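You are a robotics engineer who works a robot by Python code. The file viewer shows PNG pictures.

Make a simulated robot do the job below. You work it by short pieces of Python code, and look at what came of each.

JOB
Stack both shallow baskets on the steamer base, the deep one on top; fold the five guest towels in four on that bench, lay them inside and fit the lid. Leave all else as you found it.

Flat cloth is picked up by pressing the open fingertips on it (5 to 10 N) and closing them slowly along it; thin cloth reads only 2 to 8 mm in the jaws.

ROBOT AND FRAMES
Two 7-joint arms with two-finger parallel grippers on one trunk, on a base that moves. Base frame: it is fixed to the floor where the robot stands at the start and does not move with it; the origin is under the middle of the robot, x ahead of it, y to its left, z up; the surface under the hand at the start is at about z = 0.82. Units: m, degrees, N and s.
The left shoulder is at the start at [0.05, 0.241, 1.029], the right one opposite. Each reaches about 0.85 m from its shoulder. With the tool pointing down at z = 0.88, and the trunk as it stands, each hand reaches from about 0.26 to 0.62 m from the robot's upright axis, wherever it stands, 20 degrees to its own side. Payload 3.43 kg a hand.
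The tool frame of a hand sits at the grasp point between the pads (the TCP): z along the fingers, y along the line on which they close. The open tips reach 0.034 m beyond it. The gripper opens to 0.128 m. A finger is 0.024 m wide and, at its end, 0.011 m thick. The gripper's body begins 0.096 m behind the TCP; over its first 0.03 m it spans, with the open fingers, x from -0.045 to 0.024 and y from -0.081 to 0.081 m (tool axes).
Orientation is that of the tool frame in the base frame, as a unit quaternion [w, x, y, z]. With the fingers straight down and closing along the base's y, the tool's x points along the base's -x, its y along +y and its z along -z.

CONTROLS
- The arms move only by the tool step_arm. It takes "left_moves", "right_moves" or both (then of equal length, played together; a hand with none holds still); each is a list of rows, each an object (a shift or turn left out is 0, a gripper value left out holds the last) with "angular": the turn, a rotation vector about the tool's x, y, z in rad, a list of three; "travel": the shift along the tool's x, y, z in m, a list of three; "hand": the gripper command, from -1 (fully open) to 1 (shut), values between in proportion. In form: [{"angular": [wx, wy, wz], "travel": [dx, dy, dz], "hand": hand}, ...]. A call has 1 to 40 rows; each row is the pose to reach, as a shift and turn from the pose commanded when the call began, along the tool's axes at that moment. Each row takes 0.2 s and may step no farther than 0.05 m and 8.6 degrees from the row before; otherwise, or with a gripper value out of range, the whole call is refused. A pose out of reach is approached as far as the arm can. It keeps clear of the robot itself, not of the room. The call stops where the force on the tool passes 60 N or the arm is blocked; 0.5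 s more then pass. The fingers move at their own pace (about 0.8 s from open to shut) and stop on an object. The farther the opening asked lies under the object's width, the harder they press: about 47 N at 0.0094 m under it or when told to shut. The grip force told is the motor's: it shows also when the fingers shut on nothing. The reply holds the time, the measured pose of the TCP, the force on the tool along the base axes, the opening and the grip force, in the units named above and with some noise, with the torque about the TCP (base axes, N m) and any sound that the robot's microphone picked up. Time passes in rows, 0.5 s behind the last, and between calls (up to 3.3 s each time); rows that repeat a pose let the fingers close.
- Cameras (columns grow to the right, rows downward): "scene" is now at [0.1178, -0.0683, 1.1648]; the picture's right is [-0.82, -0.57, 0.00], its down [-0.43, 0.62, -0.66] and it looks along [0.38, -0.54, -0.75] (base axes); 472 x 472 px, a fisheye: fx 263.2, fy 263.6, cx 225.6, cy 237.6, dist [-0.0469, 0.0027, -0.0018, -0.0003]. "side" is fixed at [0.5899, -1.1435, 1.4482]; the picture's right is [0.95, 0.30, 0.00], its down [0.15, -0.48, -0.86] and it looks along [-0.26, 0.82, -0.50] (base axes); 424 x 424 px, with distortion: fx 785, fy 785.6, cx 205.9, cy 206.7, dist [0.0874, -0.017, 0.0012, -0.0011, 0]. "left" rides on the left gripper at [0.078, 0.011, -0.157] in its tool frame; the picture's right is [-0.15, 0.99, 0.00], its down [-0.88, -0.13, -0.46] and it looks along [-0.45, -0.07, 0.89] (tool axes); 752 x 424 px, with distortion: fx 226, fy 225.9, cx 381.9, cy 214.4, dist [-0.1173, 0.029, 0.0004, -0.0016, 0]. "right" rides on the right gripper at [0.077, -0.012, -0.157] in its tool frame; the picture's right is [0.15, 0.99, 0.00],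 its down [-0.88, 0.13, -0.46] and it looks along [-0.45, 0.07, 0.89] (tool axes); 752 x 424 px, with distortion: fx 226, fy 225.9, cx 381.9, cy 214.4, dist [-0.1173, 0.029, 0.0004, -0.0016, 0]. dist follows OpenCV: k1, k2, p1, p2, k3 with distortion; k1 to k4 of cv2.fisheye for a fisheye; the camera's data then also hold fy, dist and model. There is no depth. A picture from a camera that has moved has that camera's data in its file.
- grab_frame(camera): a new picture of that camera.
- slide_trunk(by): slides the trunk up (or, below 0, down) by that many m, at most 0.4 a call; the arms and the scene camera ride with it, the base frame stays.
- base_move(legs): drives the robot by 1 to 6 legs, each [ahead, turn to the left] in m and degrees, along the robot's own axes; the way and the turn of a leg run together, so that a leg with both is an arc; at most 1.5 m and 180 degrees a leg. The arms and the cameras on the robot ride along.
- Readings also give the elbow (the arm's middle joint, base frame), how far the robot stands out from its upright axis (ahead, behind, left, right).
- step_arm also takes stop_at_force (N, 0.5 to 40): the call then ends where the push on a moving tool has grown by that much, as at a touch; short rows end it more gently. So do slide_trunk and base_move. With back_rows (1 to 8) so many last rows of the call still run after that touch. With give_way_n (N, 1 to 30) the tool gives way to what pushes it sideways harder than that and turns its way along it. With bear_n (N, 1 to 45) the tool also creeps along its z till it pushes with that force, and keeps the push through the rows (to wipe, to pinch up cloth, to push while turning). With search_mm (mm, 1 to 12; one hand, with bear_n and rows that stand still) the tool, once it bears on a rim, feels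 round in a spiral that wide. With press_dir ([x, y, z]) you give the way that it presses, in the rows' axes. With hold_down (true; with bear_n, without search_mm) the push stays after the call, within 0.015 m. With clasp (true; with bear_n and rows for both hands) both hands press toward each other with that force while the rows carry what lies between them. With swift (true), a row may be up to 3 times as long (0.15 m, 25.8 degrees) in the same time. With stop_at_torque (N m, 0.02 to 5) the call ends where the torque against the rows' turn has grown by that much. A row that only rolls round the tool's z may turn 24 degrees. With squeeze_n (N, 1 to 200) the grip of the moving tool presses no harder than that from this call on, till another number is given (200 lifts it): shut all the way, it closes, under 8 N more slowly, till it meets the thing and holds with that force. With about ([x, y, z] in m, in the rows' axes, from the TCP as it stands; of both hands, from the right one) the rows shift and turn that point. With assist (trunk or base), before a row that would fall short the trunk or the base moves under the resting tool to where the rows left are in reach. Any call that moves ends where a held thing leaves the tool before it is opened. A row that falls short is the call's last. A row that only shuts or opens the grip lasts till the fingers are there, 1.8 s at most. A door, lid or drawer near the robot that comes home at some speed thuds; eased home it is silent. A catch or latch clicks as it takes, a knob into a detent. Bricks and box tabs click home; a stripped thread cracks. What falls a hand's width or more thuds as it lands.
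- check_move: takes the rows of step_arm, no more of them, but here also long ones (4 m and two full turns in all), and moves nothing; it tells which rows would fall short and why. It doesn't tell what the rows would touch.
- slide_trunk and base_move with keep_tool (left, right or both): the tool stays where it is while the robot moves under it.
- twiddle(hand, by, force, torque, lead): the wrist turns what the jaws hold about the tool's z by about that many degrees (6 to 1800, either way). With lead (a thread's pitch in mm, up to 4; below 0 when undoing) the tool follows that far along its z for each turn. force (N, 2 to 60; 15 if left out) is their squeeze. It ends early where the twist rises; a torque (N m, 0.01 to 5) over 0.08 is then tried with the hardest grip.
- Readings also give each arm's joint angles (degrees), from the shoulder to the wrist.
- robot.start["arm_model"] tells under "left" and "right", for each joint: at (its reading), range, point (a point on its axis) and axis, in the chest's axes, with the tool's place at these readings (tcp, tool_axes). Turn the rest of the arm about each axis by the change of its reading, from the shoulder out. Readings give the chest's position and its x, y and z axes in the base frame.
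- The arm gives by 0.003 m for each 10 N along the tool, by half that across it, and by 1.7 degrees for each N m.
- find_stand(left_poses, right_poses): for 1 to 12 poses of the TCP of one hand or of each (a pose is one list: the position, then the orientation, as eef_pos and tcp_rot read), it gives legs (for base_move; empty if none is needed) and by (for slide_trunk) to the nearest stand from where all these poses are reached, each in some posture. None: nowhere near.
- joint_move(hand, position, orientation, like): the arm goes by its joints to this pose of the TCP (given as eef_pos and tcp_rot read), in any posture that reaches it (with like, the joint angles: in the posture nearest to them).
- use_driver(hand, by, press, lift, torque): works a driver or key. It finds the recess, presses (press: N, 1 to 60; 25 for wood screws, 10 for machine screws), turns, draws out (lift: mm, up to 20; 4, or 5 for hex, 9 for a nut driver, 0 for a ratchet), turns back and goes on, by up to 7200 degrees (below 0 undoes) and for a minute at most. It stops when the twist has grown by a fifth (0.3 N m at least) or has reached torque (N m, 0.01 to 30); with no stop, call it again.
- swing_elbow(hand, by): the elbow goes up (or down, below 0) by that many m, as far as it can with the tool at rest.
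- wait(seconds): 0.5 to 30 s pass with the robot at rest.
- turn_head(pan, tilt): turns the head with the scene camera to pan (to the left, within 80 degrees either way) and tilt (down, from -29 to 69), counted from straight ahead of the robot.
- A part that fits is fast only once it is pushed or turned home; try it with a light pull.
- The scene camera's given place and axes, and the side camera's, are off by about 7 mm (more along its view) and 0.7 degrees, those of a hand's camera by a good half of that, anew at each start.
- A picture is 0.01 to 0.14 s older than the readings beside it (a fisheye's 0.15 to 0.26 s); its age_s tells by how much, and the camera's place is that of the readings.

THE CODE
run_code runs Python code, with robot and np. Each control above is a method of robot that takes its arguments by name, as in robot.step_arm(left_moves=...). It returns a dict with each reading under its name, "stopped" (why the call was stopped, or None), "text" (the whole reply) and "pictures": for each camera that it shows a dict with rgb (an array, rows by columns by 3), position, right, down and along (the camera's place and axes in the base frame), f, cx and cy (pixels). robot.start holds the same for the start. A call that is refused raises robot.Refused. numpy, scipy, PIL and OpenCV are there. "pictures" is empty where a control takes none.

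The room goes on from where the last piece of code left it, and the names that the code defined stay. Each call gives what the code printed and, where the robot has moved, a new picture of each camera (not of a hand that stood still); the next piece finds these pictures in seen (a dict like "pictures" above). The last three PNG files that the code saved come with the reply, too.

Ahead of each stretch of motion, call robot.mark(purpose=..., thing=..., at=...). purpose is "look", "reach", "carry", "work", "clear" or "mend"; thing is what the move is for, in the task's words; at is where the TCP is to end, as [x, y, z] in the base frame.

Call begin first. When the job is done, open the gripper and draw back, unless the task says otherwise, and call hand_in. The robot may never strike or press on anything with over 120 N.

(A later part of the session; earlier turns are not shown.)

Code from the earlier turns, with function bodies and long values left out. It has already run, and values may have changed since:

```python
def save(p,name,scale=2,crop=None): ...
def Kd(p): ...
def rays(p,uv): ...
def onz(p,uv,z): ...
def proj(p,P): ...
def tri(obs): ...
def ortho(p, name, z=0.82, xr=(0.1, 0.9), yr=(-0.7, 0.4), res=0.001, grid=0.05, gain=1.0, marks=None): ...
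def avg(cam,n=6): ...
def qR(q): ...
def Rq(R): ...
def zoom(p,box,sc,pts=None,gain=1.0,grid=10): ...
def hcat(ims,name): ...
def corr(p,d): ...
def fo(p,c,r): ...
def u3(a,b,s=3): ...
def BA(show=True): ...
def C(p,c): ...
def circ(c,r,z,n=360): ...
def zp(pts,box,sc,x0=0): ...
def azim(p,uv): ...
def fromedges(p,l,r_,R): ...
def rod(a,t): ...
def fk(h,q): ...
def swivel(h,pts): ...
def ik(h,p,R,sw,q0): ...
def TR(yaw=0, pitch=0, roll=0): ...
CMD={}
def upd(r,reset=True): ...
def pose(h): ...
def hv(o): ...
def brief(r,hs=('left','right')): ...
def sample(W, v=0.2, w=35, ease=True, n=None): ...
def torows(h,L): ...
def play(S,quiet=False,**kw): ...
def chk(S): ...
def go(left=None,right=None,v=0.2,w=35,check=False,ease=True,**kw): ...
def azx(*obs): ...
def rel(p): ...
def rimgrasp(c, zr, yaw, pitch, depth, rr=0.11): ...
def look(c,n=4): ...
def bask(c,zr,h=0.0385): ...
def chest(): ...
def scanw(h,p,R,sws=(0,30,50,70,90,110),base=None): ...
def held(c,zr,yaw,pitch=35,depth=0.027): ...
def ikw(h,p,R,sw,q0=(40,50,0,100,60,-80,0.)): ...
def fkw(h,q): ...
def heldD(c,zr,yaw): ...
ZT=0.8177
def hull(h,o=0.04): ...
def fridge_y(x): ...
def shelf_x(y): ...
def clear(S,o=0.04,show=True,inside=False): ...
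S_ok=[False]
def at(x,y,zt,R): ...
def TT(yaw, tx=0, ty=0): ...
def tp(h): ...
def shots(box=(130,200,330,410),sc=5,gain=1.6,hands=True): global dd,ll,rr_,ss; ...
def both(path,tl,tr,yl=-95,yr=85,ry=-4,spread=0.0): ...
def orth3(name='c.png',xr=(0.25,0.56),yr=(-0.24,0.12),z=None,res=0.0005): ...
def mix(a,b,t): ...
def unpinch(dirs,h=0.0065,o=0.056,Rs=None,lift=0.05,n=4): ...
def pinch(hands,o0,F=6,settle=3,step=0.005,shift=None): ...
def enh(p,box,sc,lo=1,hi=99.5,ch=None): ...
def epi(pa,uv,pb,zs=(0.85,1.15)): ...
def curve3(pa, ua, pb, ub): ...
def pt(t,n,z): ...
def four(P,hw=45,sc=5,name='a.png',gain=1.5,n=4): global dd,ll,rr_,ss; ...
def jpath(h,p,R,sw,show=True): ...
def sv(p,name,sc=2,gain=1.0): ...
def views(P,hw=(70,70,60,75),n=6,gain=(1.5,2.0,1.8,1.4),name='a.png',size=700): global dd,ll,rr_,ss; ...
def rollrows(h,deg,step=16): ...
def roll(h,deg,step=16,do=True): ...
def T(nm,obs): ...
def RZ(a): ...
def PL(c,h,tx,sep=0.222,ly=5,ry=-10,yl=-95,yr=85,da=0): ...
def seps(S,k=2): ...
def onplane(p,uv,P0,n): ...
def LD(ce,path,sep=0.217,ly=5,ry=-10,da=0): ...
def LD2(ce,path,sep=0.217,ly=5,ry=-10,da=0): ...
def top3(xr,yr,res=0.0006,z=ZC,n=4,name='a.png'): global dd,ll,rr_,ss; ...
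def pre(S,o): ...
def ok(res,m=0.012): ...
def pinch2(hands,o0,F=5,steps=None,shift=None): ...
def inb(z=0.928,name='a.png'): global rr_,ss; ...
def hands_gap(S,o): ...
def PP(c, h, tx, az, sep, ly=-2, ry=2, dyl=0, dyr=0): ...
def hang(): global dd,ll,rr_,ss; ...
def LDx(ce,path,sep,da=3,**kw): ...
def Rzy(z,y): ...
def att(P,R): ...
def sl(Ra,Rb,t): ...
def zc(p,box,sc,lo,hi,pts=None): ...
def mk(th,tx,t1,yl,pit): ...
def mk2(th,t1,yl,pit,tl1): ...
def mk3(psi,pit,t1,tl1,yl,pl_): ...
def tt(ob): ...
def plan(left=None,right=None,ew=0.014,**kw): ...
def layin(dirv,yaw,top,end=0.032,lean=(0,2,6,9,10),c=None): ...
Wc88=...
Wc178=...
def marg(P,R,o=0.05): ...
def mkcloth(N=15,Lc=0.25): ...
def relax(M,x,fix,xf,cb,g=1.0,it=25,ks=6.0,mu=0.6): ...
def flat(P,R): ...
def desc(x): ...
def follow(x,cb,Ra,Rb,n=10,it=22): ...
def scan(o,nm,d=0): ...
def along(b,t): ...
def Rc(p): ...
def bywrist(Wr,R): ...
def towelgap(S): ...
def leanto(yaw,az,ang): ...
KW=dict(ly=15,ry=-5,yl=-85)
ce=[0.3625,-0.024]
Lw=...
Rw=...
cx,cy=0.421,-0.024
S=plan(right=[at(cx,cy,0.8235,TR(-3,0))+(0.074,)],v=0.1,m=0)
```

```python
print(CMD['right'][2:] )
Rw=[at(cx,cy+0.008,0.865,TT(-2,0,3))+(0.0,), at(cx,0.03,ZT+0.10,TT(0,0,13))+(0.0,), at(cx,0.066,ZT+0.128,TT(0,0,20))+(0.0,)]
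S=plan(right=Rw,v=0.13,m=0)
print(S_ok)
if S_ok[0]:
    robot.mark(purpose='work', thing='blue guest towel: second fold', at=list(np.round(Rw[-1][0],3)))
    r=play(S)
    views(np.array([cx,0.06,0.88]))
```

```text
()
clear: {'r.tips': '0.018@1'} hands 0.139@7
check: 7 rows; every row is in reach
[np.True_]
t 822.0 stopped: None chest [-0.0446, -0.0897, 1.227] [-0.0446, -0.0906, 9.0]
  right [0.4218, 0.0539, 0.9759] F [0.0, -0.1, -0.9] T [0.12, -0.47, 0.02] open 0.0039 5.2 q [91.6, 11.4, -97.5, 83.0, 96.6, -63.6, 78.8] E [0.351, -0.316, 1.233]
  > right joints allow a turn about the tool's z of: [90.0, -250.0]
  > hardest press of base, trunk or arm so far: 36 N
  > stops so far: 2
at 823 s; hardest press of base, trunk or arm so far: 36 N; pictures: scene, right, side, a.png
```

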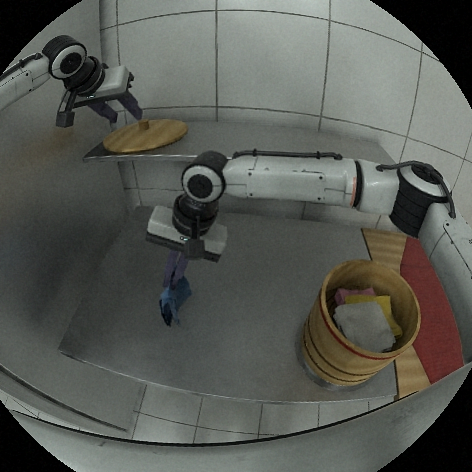

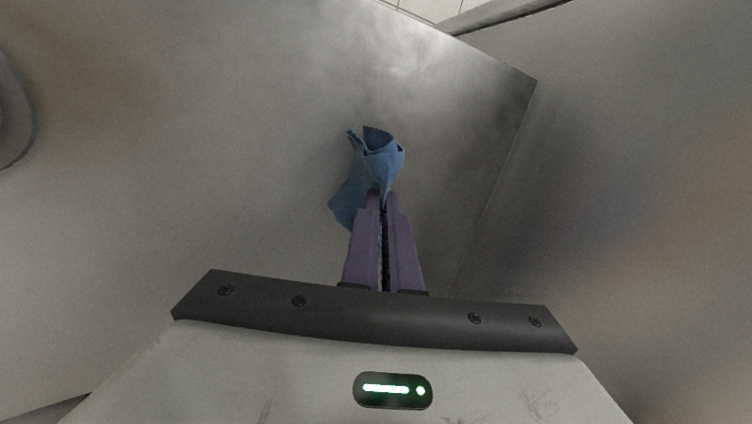

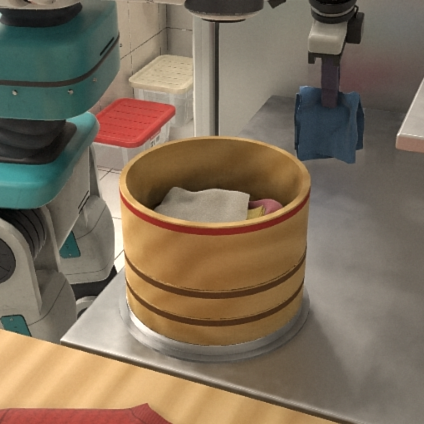

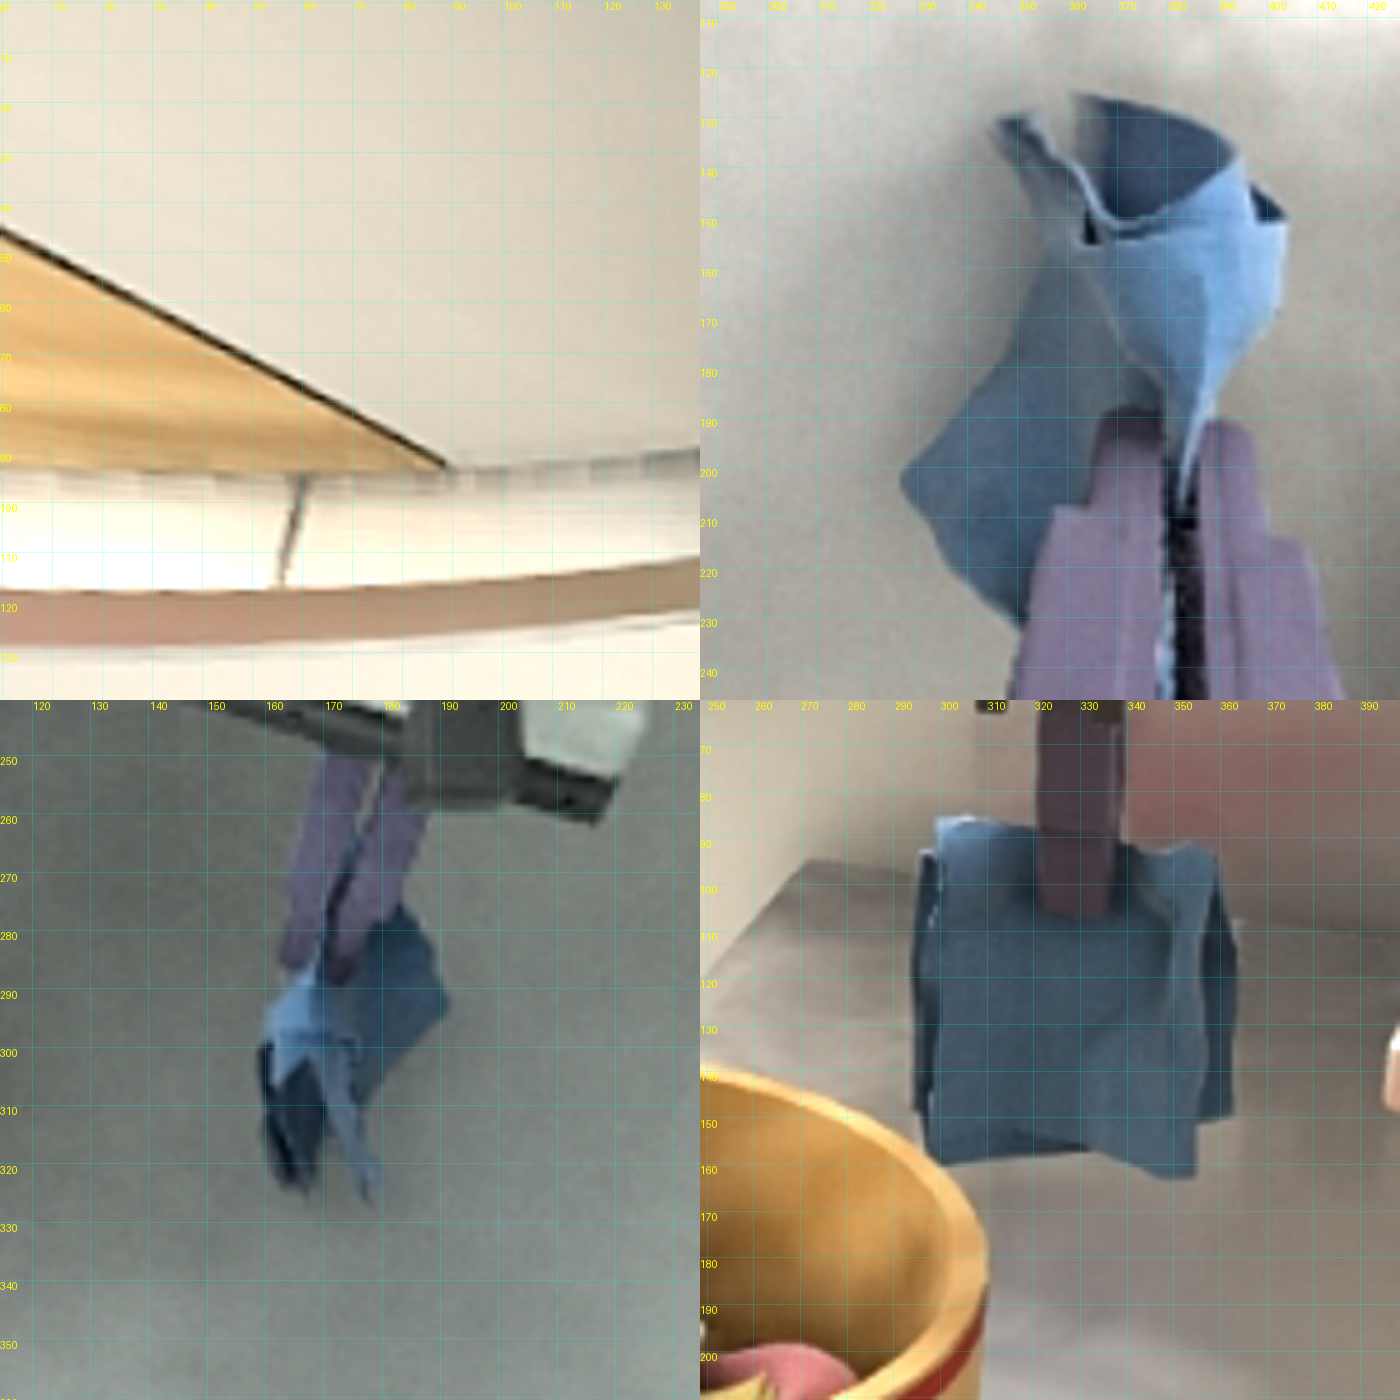

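```python
Rw=[at(cx,0.038,ZT+0.104,TT(0,0,24))+(0.0,), at(cx,-0.012,ZT+0.06,TT(0,0,26))+(0.0,), at(cx,-0.054,ZT+0.019,TT(0,0,26))+(0.0,)]
S=plan(right=Rw,v=0.16,m=0.002)
print(S_ok)
if S_ok[0]:
    robot.mark(purpose='work', thing='blue guest towel: lay the second fold down', at=list(np.round(Rw[-1][0],3)))
    r=play(S)
    top3((0.33,0.52),(-0.13,0.10),res=0.0004)
```

```text
clear: {'r.stack': '0.027@7', 'r.tips': '0.014@7'} hands 0.161@1
check: 7 rows; every row is in reach
[np.True_]
t 826.2 stopped: None chest [-0.0446, -0.0897, 1.2264] [-0.0446, -0.0906, 9.0]
  right [0.4214, -0.0702, 0.8649] F [1.4, -1.3, 0.5] T [0.32, 0.03, 0.09] open 0.0039 4.8 q [79.2, 34.6, -103.0, 96.5, 88.7, -48.0, 68.2] E [0.322, -0.44, 1.172]
  > right joints allow a turn about the tool's z of: [100.0, -240.0]
  > hardest press of base, trunk or arm so far: 36 N
  > stops so far: 2
at 826 s; hardest press of base, trunk or arm so far: 36 N; pictures: scene, right, side, a.png
```

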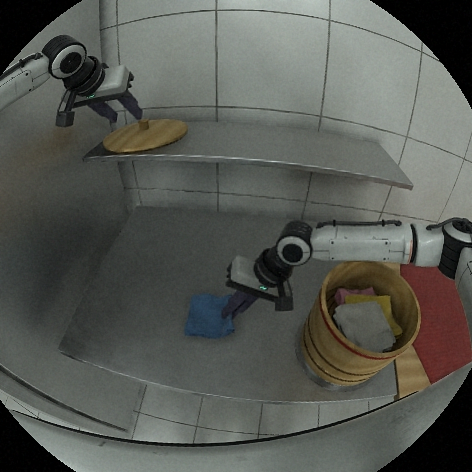

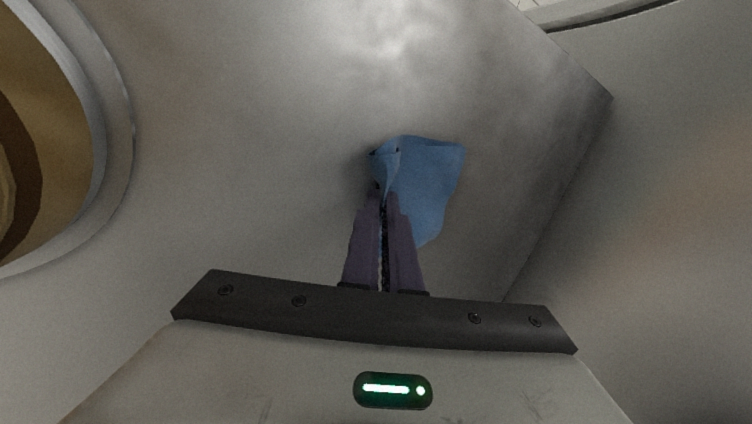

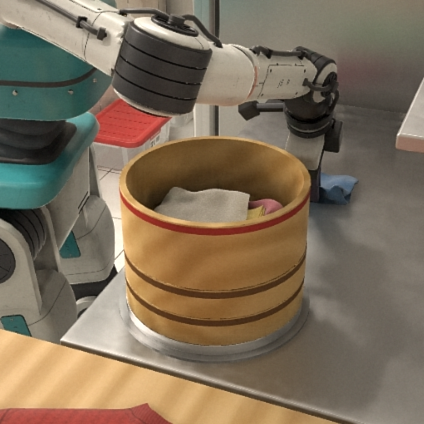

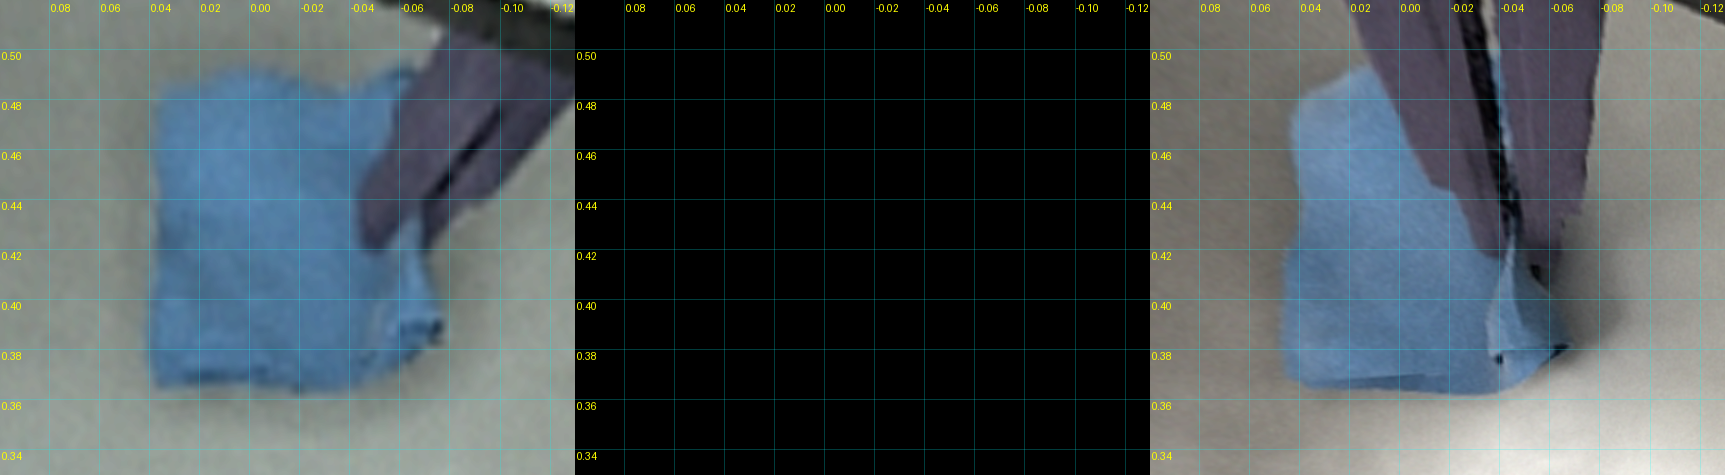

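```python
Rw=[at(cx,-0.060,ZT+0.024,TT(0,0,13))+(0.054,), at(cx,-0.062,ZT+0.03,TT(0,0,0))+(0.054,)]
S=plan(right=Rw,v=0.1,pre_o=0.04,m=0.001)
print(S_ok)
if S_ok[0]:
    robot.mark(purpose='clear', thing='blue guest towel', at=list(np.round(Rw[-1][0],3)))
    r=play(S)
    top3((0.33,0.52),(-0.13,0.10),res=0.0004)
    dd=look('side',6)
    hcat([zc(dd,(305,150,380,215),10,20,200), zc(look('right',4),(330,110,500,270),4,10,170)],'b.png')
```

```text
clear: {'r.stack': '0.027@1', 'r.tips': '0.005@1'} hands 0.207@6
check: 6 rows; every row is in reach
[np.True_]
t 828.3 stopped: None chest [-0.0446, -0.0898, 1.2276] [-0.0446, -0.0906, 9.0]
  right [0.4215, -0.0634, 0.8801] F [1.0, -1.4, 0.6] T [0.4, -0.15, 0.0] open 0.0538 0.2 q [88.6, 15.1, -108.6, 85.7, 90.3, -71.4, 79.4] E [0.351, -0.337, 1.214]
  > right joints allow a turn about the tool's z of: [90.0, -250.0]
  > hardest press of base, trunk or arm so far: 36 N
  > stops so far: 2
at 828 s; hardest press of base, trunk or arm so far: 36 N; pictures: scene, right, side, a.png, b.png
```

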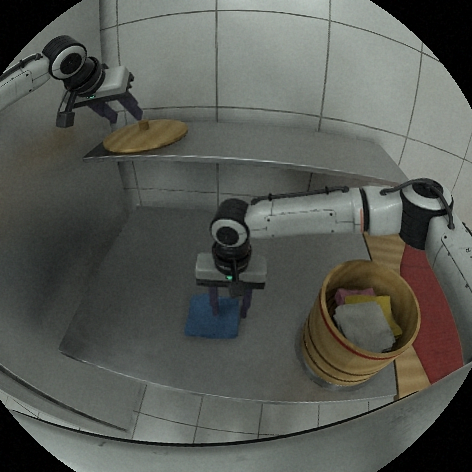

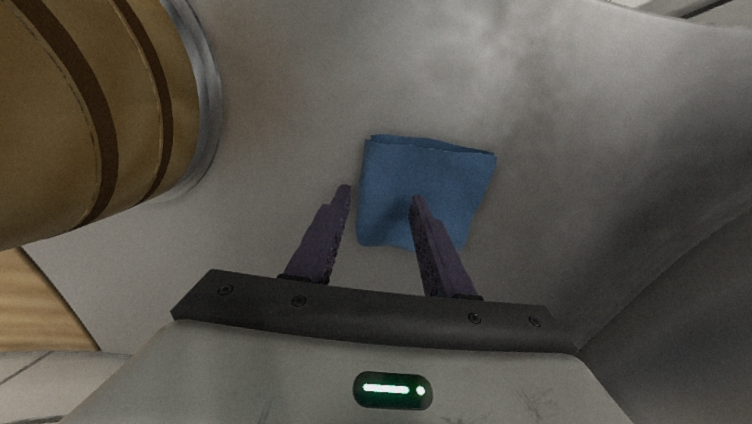

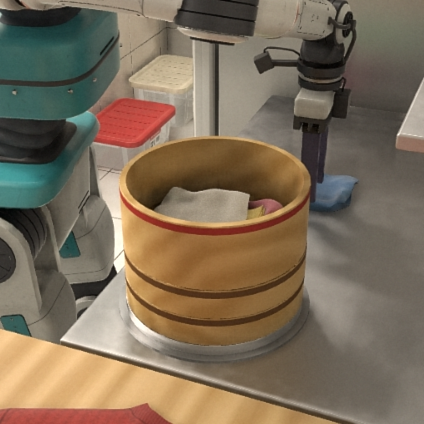

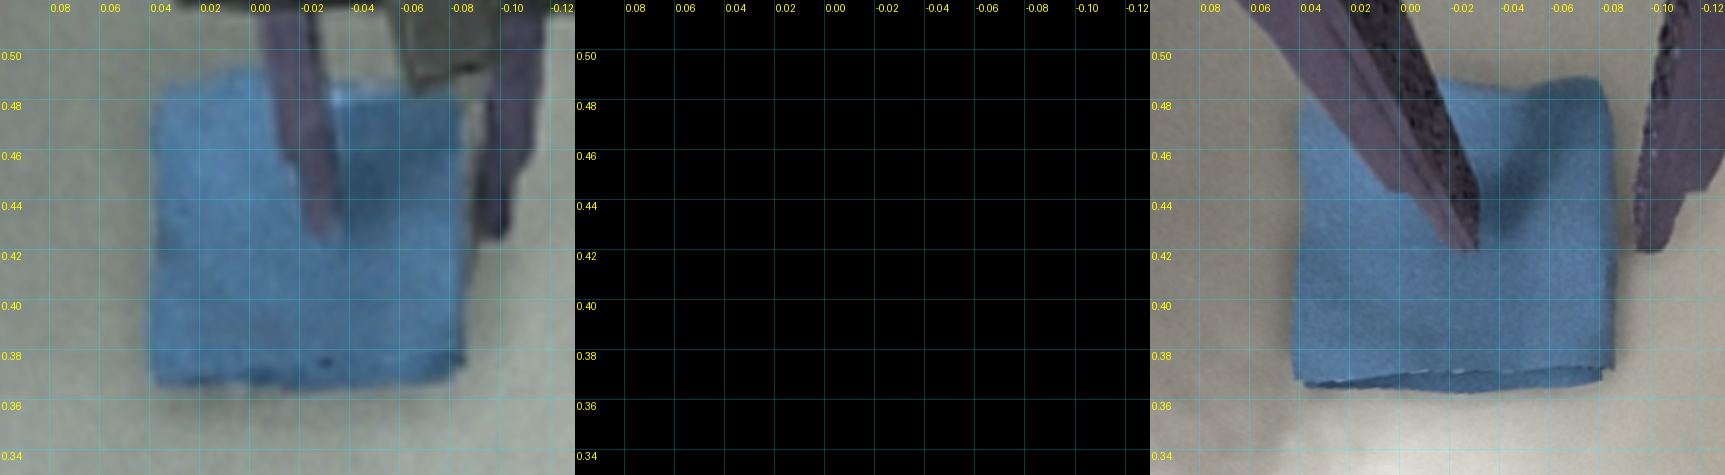

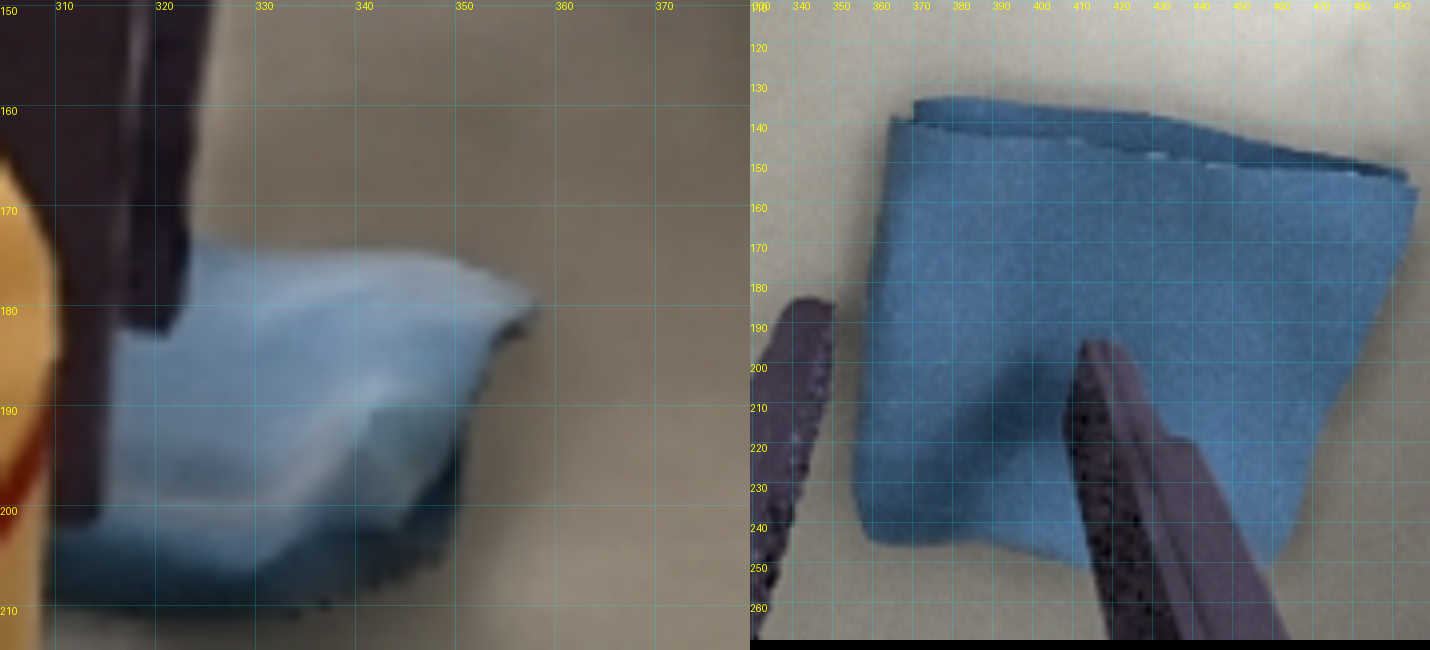

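```python
dd=look('side',16); ss=look('scene',12); rr_=look('right',10)
hcat([zc(dd,(312,162,368,216),14,40,170), zc(ss,(180,285,250,345),12,30,120)],'a.png')
for uv in [(357.5,179.5),(350,175),(353,184),(350.5,192),(349,204),(340,209),(325,211),(324,173)]:
    print(uv,[onz(dd,uv,z).round(3).tolist() for z in (0.820,0.835)])
hcat([zc(rr_,(345,120,505,265),7,35,110)],'b.png')
```

```text
(357.5, 179.5) [[[0.485, 0.037, 0.82]], [[0.487, 0.009, 0.835]]]
(350, 175) [[[0.47, 0.049, 0.82]], [[0.473, 0.021, 0.835]]]
(353, 184) [[[0.48, 0.019, 0.82]], [[0.482, -0.009, 0.835]]]
(350.5, 192) [[[0.48, -0.009, 0.82]], [[0.482, -0.036, 0.835]]]
(349, 204) [[[0.483, -0.049, 0.82]], [[0.486, -0.075, 0.835]]]
(340, 209) [[[0.472, -0.068, 0.82]], [[0.475, -0.094, 0.835]]]
(325, 211) [[[0.451, -0.081, 0.82]], [[0.454, -0.106, 0.835]]]
(324, 173) [[[0.427, 0.044, 0.82]], [[0.431, 0.016, 0.835]]]
at 828 s; hardest press of base, trunk or arm so far: 36 N; pictures: a.png, b.png
```

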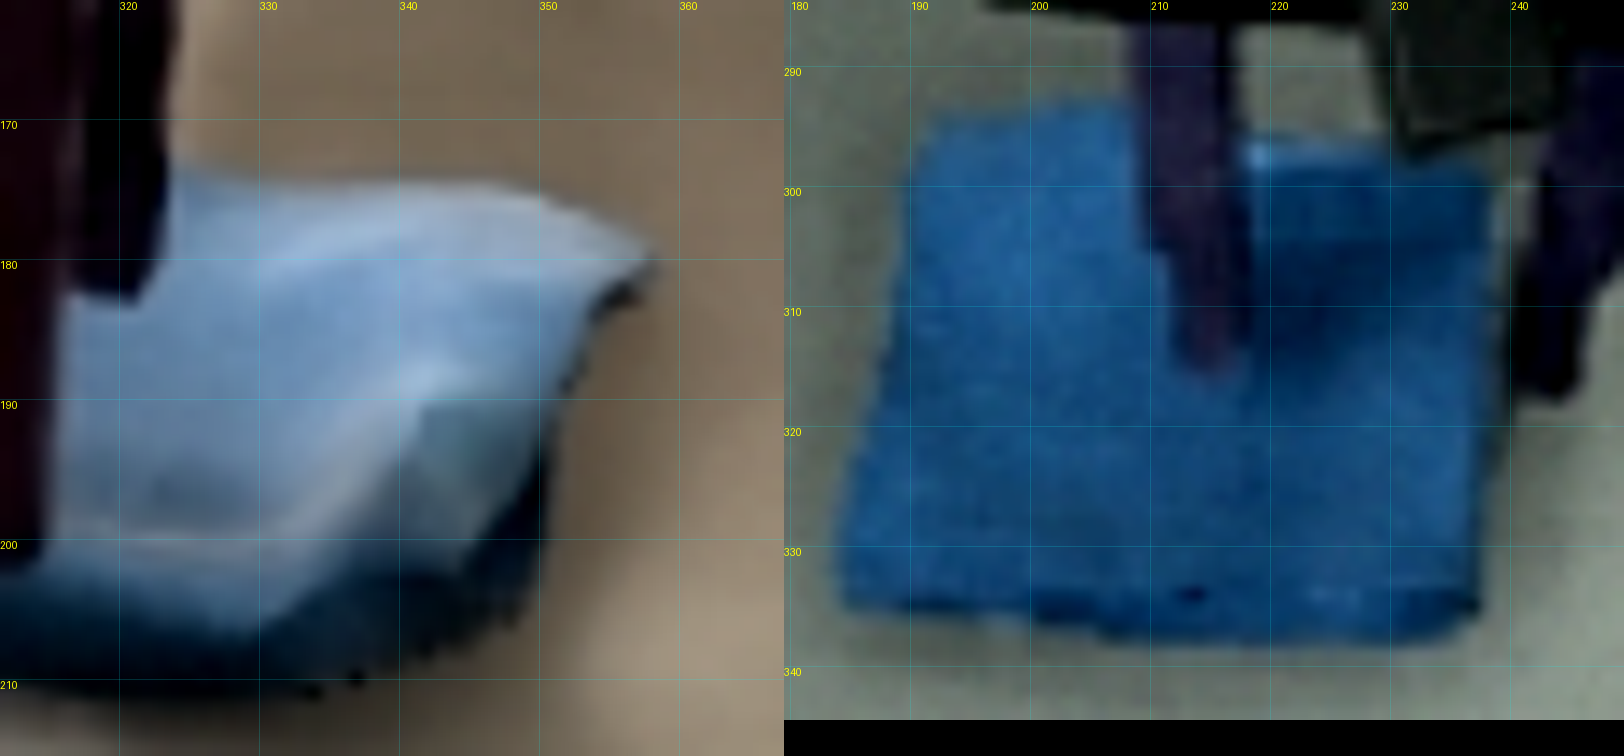

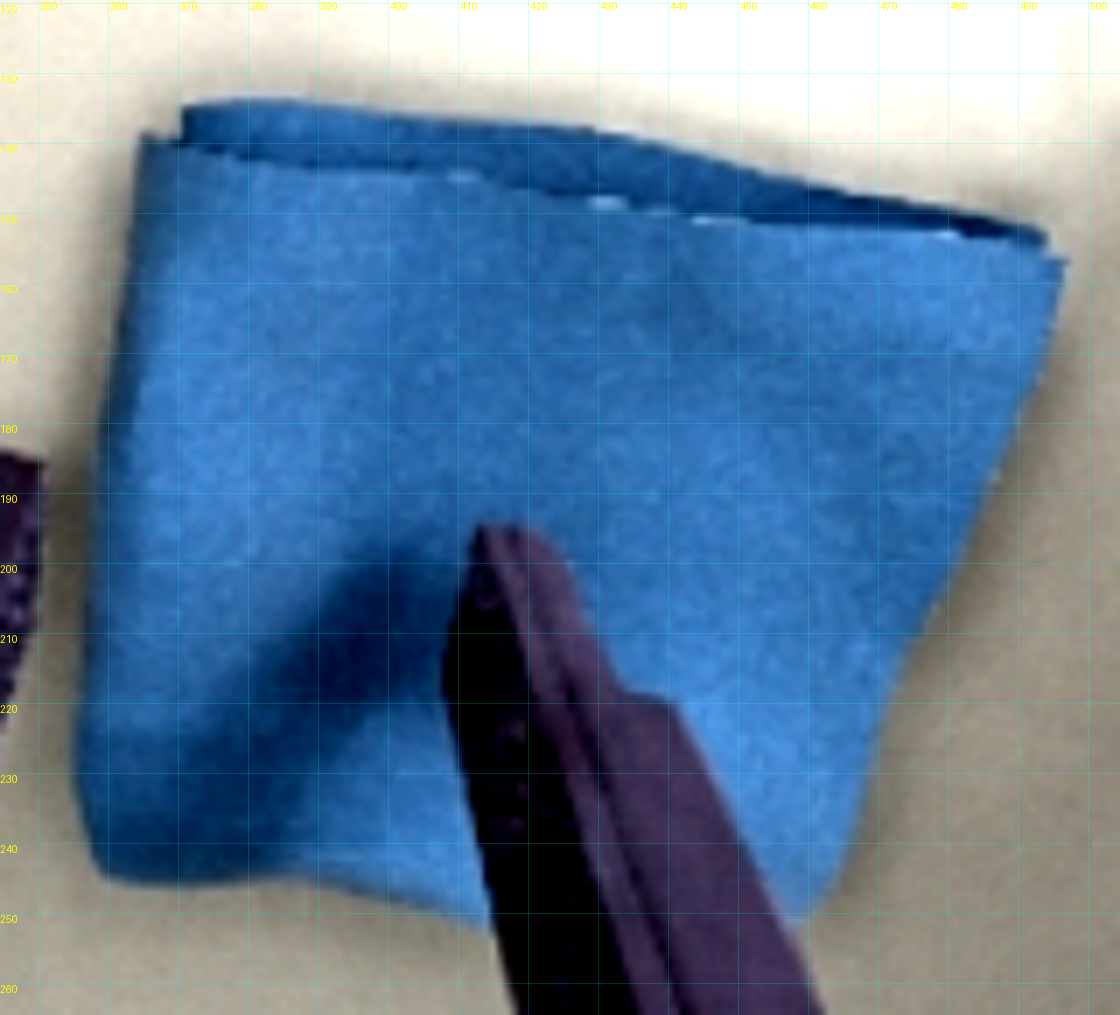

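```python
def show(W):
    for w in W:
        t=w[0]+0.034*w[1][:,2]
        print(t.round(3),'z',w[1][:,2].round(2),'y',w[1][:,1].round(2), w[2:] )
print('Wc88'); show(Wc88)
print('Wc178'); show(Wc178)
print('layin -x'); show(layin((-1,0),88,0.953,end=0.033))
print('layin +x'); show(layin((1,0),88,0.958,end=0.028))
inb(0.95)
```

```text
Wc88
[ 0.424 -0.045  0.87 ] z [ 0.  0. -1.] y [0. 1. 0.] ()
[ 0.425 -0.035  0.95 ] z [ 0.  0. -1.] y [-0.09  1.    0.  ] ()
[ 0.425 -0.085  1.075] z [ 0.  0. -1.] y [-0.57  0.82  0.  ] ()
[ 0.415 -0.18   1.128] z [ 0.  0. -1.] y [-0.88  0.47  0.  ] ()
[ 0.4   -0.28   1.128] z [ 0.  0. -1.] y [-0.99  0.14  0.  ] ()
[ 0.393 -0.343  1.116] z [ 0.  0. -1.] y [-1.    0.03  0.  ] ()
Wc178
[ 0.424 -0.045  0.87 ] z [ 0.  0. -1.] y [0. 1. 0.] ()
[ 0.425 -0.035  0.95 ] z [ 0.  0. -1.] y [-0.09  1.    0.  ] ()
[ 0.42  -0.085  1.075] z [ 0.  0. -1.] y [-0.82  0.57  0.  ] ()
[ 0.4   -0.18   1.128] z [ 0.  0. -1.] y [-0.97 -0.26  0.  ] ()
[ 0.37  -0.29   1.128] z [ 0.  0. -1.] y [-0.5  -0.87  0.  ] ()
[ 0.348 -0.383  1.116] z [ 0.  0. -1.] y [-0.03 -1.    0.  ] ()
layin -x
[ 0.402 -0.343  1.075] z [ 0.  0. -1.] y [-1.    0.03  0.  ] ()
[ 0.406 -0.343  1.045] z [ 0.03  0.   -1.  ] y [-1.    0.03 -0.03] ()
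[ 0.388 -0.343  1.019] z [ 0.1   0.   -0.99] y [-0.99  0.03 -0.1 ] ()
[ 0.352 -0.343  0.991] z [ 0.16  0.   -0.99] y [-0.99  0.03 -0.16] ()
[ 0.315 -0.343  0.969] z [ 0.17  0.   -0.98] y [-0.98  0.03 -0.17] ()
layin +x
[ 0.294 -0.343  1.08 ] z [ 0.  0. -1.] y [-1.    0.03  0.  ] ()
[ 0.29  -0.343  1.05 ] z [-0.03  0.   -1.  ] y [-1.    0.03  0.03] ()
[ 0.308 -0.343  1.024] z [-0.1   0.   -0.99] y [-0.99  0.03  0.1 ] ()
[ 0.344 -0.343  0.996] z [-0.16  0.   -0.99] y [-0.99  0.03  0.16] ()
[ 0.376 -0.343  0.974] z [-0.17  0.   -0.98] y [-0.98  0.03  0.17] ()
at 828 s; hardest press of base, trunk or arm so far: 36 N; pictures: a.png
```

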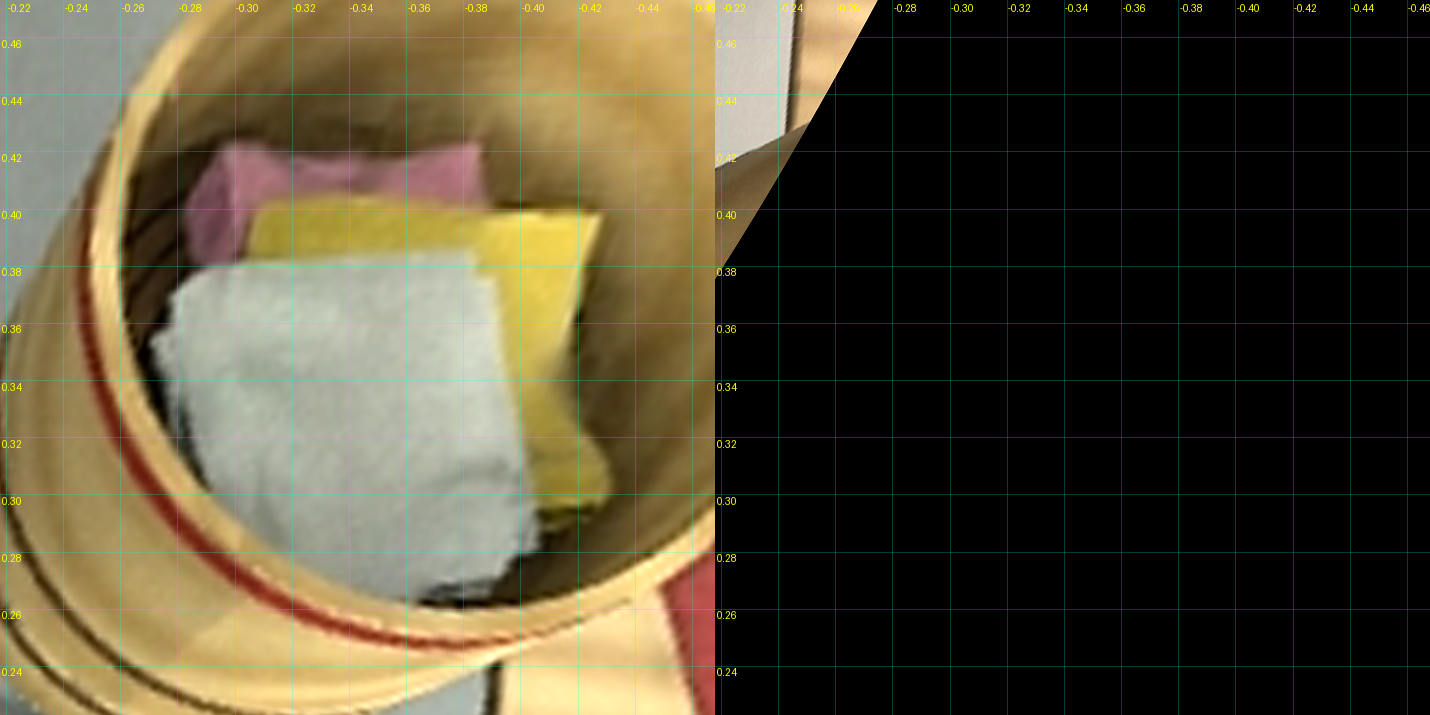

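```python
cx=0.423
S=plan(right=[at(cx,-0.0605,0.8245,TR(0,0))+(0.054,)],v=0.08,m=0)
print(S_ok)
if S_ok[0]:
    robot.mark(purpose='reach', thing='folded blue guest towel: its crease', at=list(np.round(at(cx,-0.0605,0.82,TR(0,0))[0],3)))
    r=play(S,quiet=True)
    r=pinch2(['right'],0.054,F=5)
    top3((0.33,0.52),(-0.13,0.10),res=0.0004)
```

```text
clear: {'r.tips': '0.007@3'} hands 0.211@1
check: 3 rows; every row is in reach
[np.True_]
t 831.5 stopped: None chest [-0.0451, -0.0899, 1.2277] [-0.0446, -0.0906, 9.0]
  right [0.4214, -0.0615, 0.8568] F [0.4, 0.2, 4.3] T [0.11, -0.11, 0.07] open 0.0044 40.8 q [85.7, 14.5, -109.2, 84.0, 88.1, -69.2, 79.1] E [0.35, -0.334, 1.199]
  > right joints allow a turn about the tool's z of: [90.0, -250.0]
  > hardest press of base, trunk or arm so far: 36 N
  > stops so far: 2
pinch took 2.2
at 832 s; hardest press of base, trunk or arm so far: 36 N; pictures: scene, right, side, a.png
```

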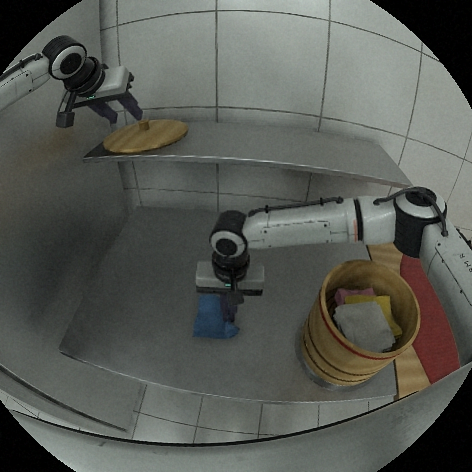

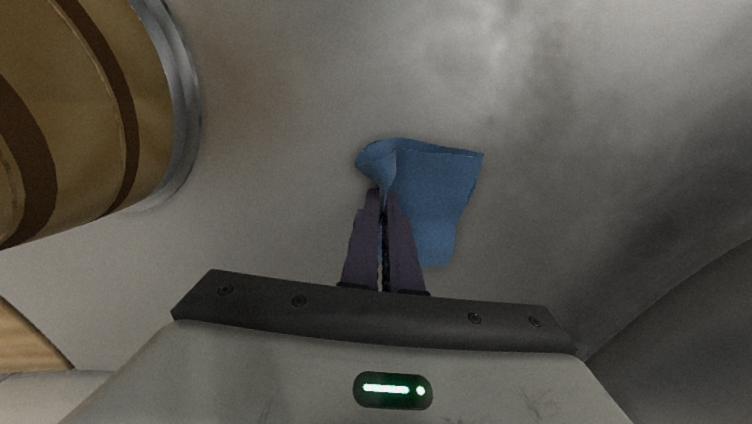

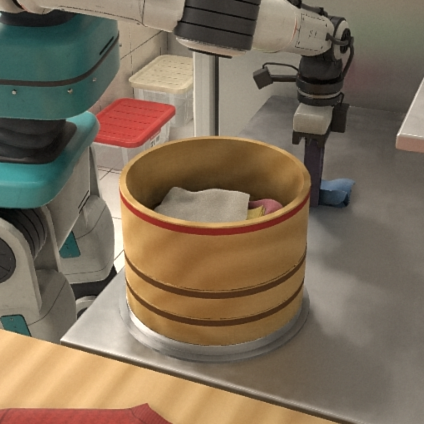

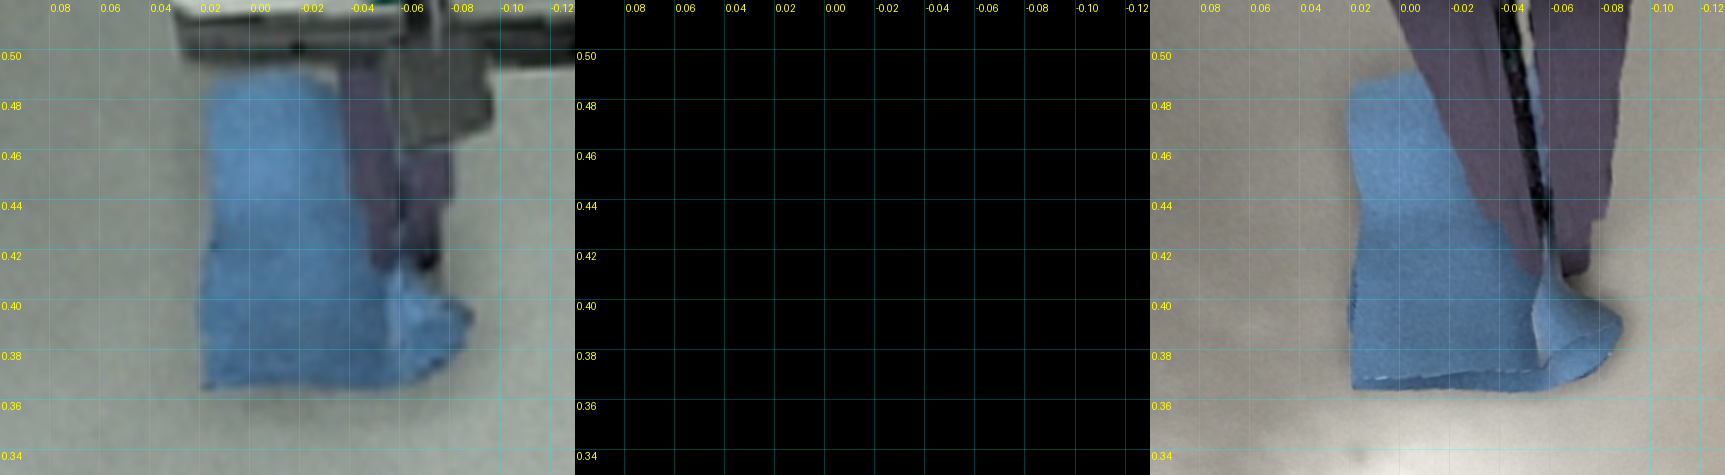

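```python
Rw=[at(0.424,-0.075,0.833,TT(0,0,2))+(0.0,), at(0.427,-0.112,0.835,TT(0,0,4))+(0.0,)]
S=plan(right=Rw,v=0.09,m=0)
print(S_ok)
if S_ok[0]:
    robot.mark(purpose='work', thing='folded blue guest towel: smooth it on the bench', at=list(np.round(Rw[-1][0],3)))
    r=play(S)
    top3((0.33,0.52),(-0.17,0.06),res=0.0004)
    dd=look('side',8)
    hcat([zc(dd,(305,165,375,230),10,20,200), zc(look('right',4),(330,110,500,280),4,10,170)],'b.png')
```

```text
clear: {'r.stack': '0.033@5', 'r.tips': '0.010@1'} hands 0.226@1
check: 5 rows; every row is in reach
[np.True_]
t 833.0 stopped: None chest [-0.0445, -0.0897, 1.2276] [-0.0446, -0.0906, 9.0]
  right [0.427, -0.114, 0.8688] F [0.1, 0.3, -0.7] T [0.04, -0.3, 0.06] open 0.0044 40.7 q [86.9, 26.4, -108.3, 92.9, 87.1, -67.2, 75.8] E [0.341, -0.398, 1.206]
  > right joints allow a turn about the tool's z of: [90.0, -240.0]
  > hardest press of base, trunk or arm so far: 36 N
  > stops so far: 2
at 833 s; hardest press of base, trunk or arm so far: 36 N; pictures: scene, right, side, a.png, b.png
```

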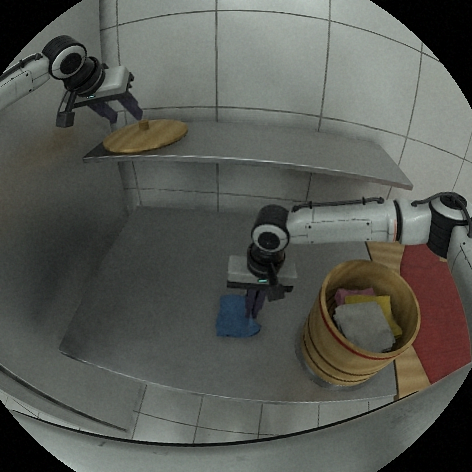

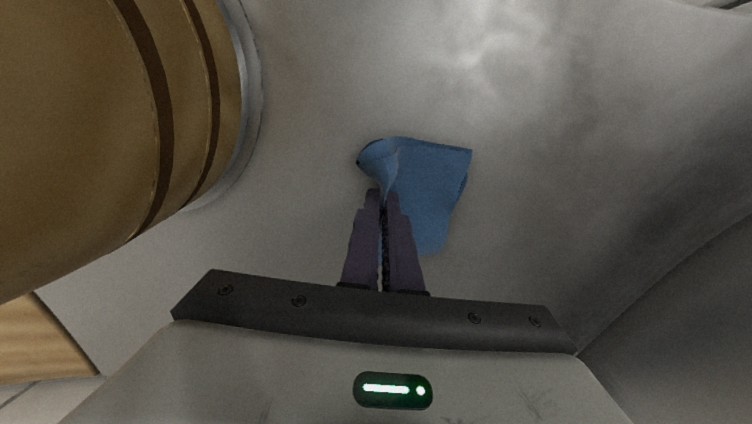

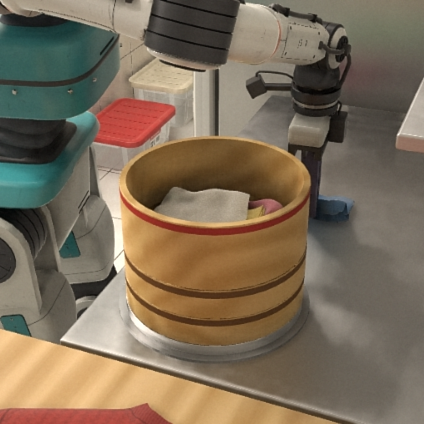

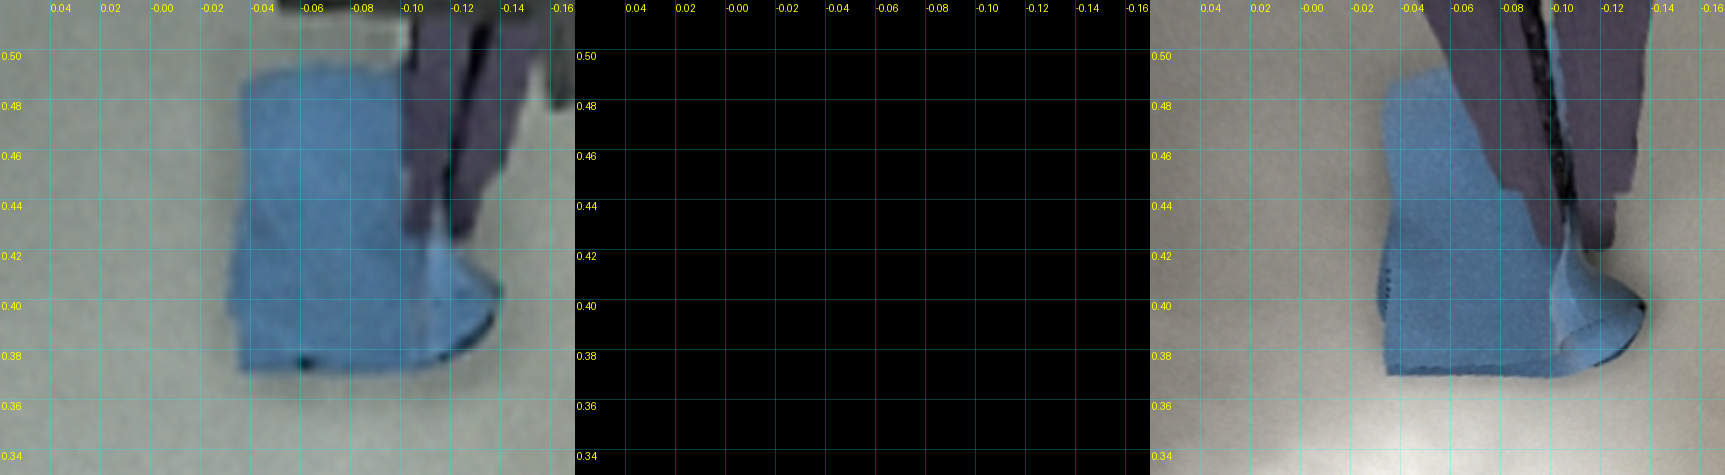

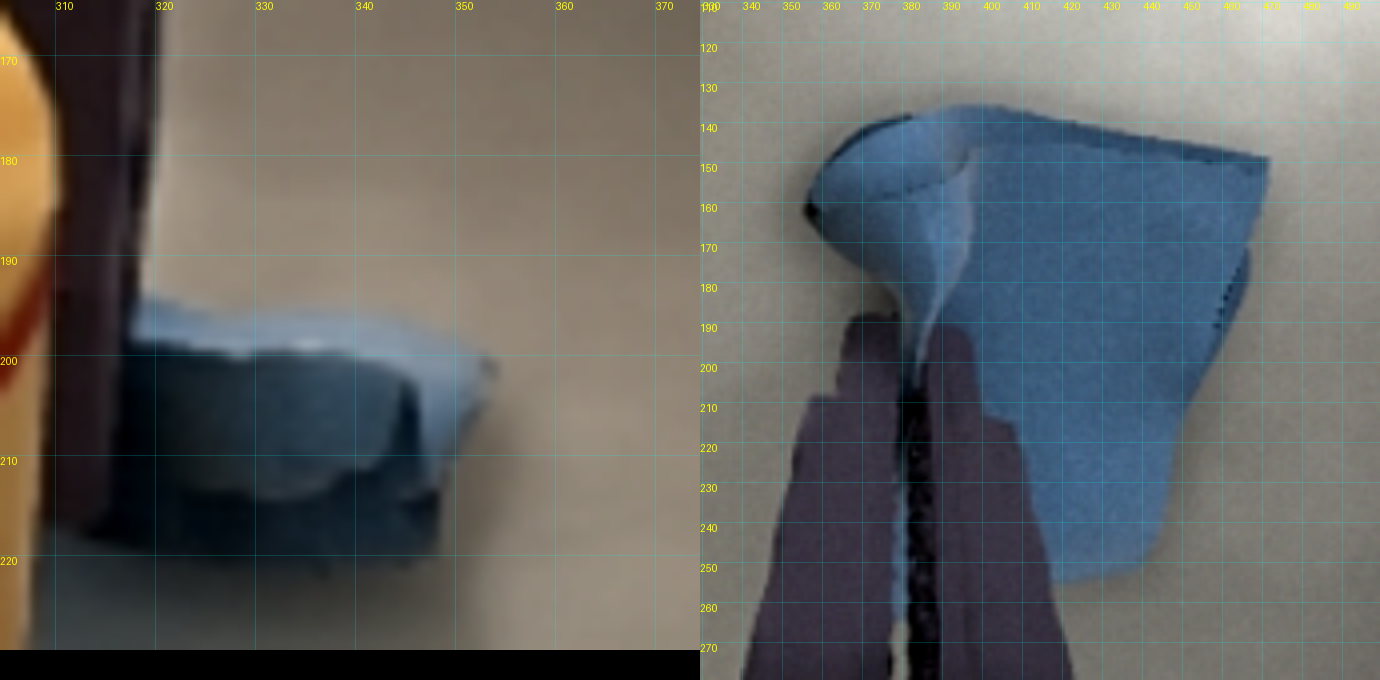

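```python
Rw=[at(0.427,-0.098,0.88,TR(0,0))+(0.0,), at(0.427,-0.09,0.96,TR(6,0))+(0.0,), at(0.425,-0.115,1.075,TR(36,0))+(0.0,), at(0.412,-0.185,1.128,TR(62,0))+(0.0,)]
S=plan(right=Rw,v=0.17,m=0.003)
print(S_ok)
if S_ok[0]:
    robot.mark(purpose='carry', thing='folded blue guest towel', at=[0.348,-0.343,1.0])
    r=play(S)
    views(np.array([0.412,-0.185,1.08]))
```

```text
clear: {'r.stack': '0.045@1', 'r.tips': '0.035@1'} hands 0.161@6
check: 13 rows; every row is in reach
[np.True_]
t 835.9 stopped: None chest [-0.0445, -0.0898, 1.2281] [-0.0446, -0.0906, 9.0]
  right [0.4127, -0.1836, 1.1626] F [1.8, 0.9, -1.4] T [0.05, 0.07, 0.0] open 0.0044 40.1 q [111.4, 36.9, -87.0, 97.6, 109.5, -103.4, 9.8] E [0.305, -0.453, 1.324]
  > right joints allow a turn about the tool's z of: [170.0, -180.0]
  > hardest press of base, trunk or arm so far: 36 N
  > stops so far: 2
at 837 s; hardest press of base, trunk or arm so far: 36 N; pictures: scene, right, side, a.png
```

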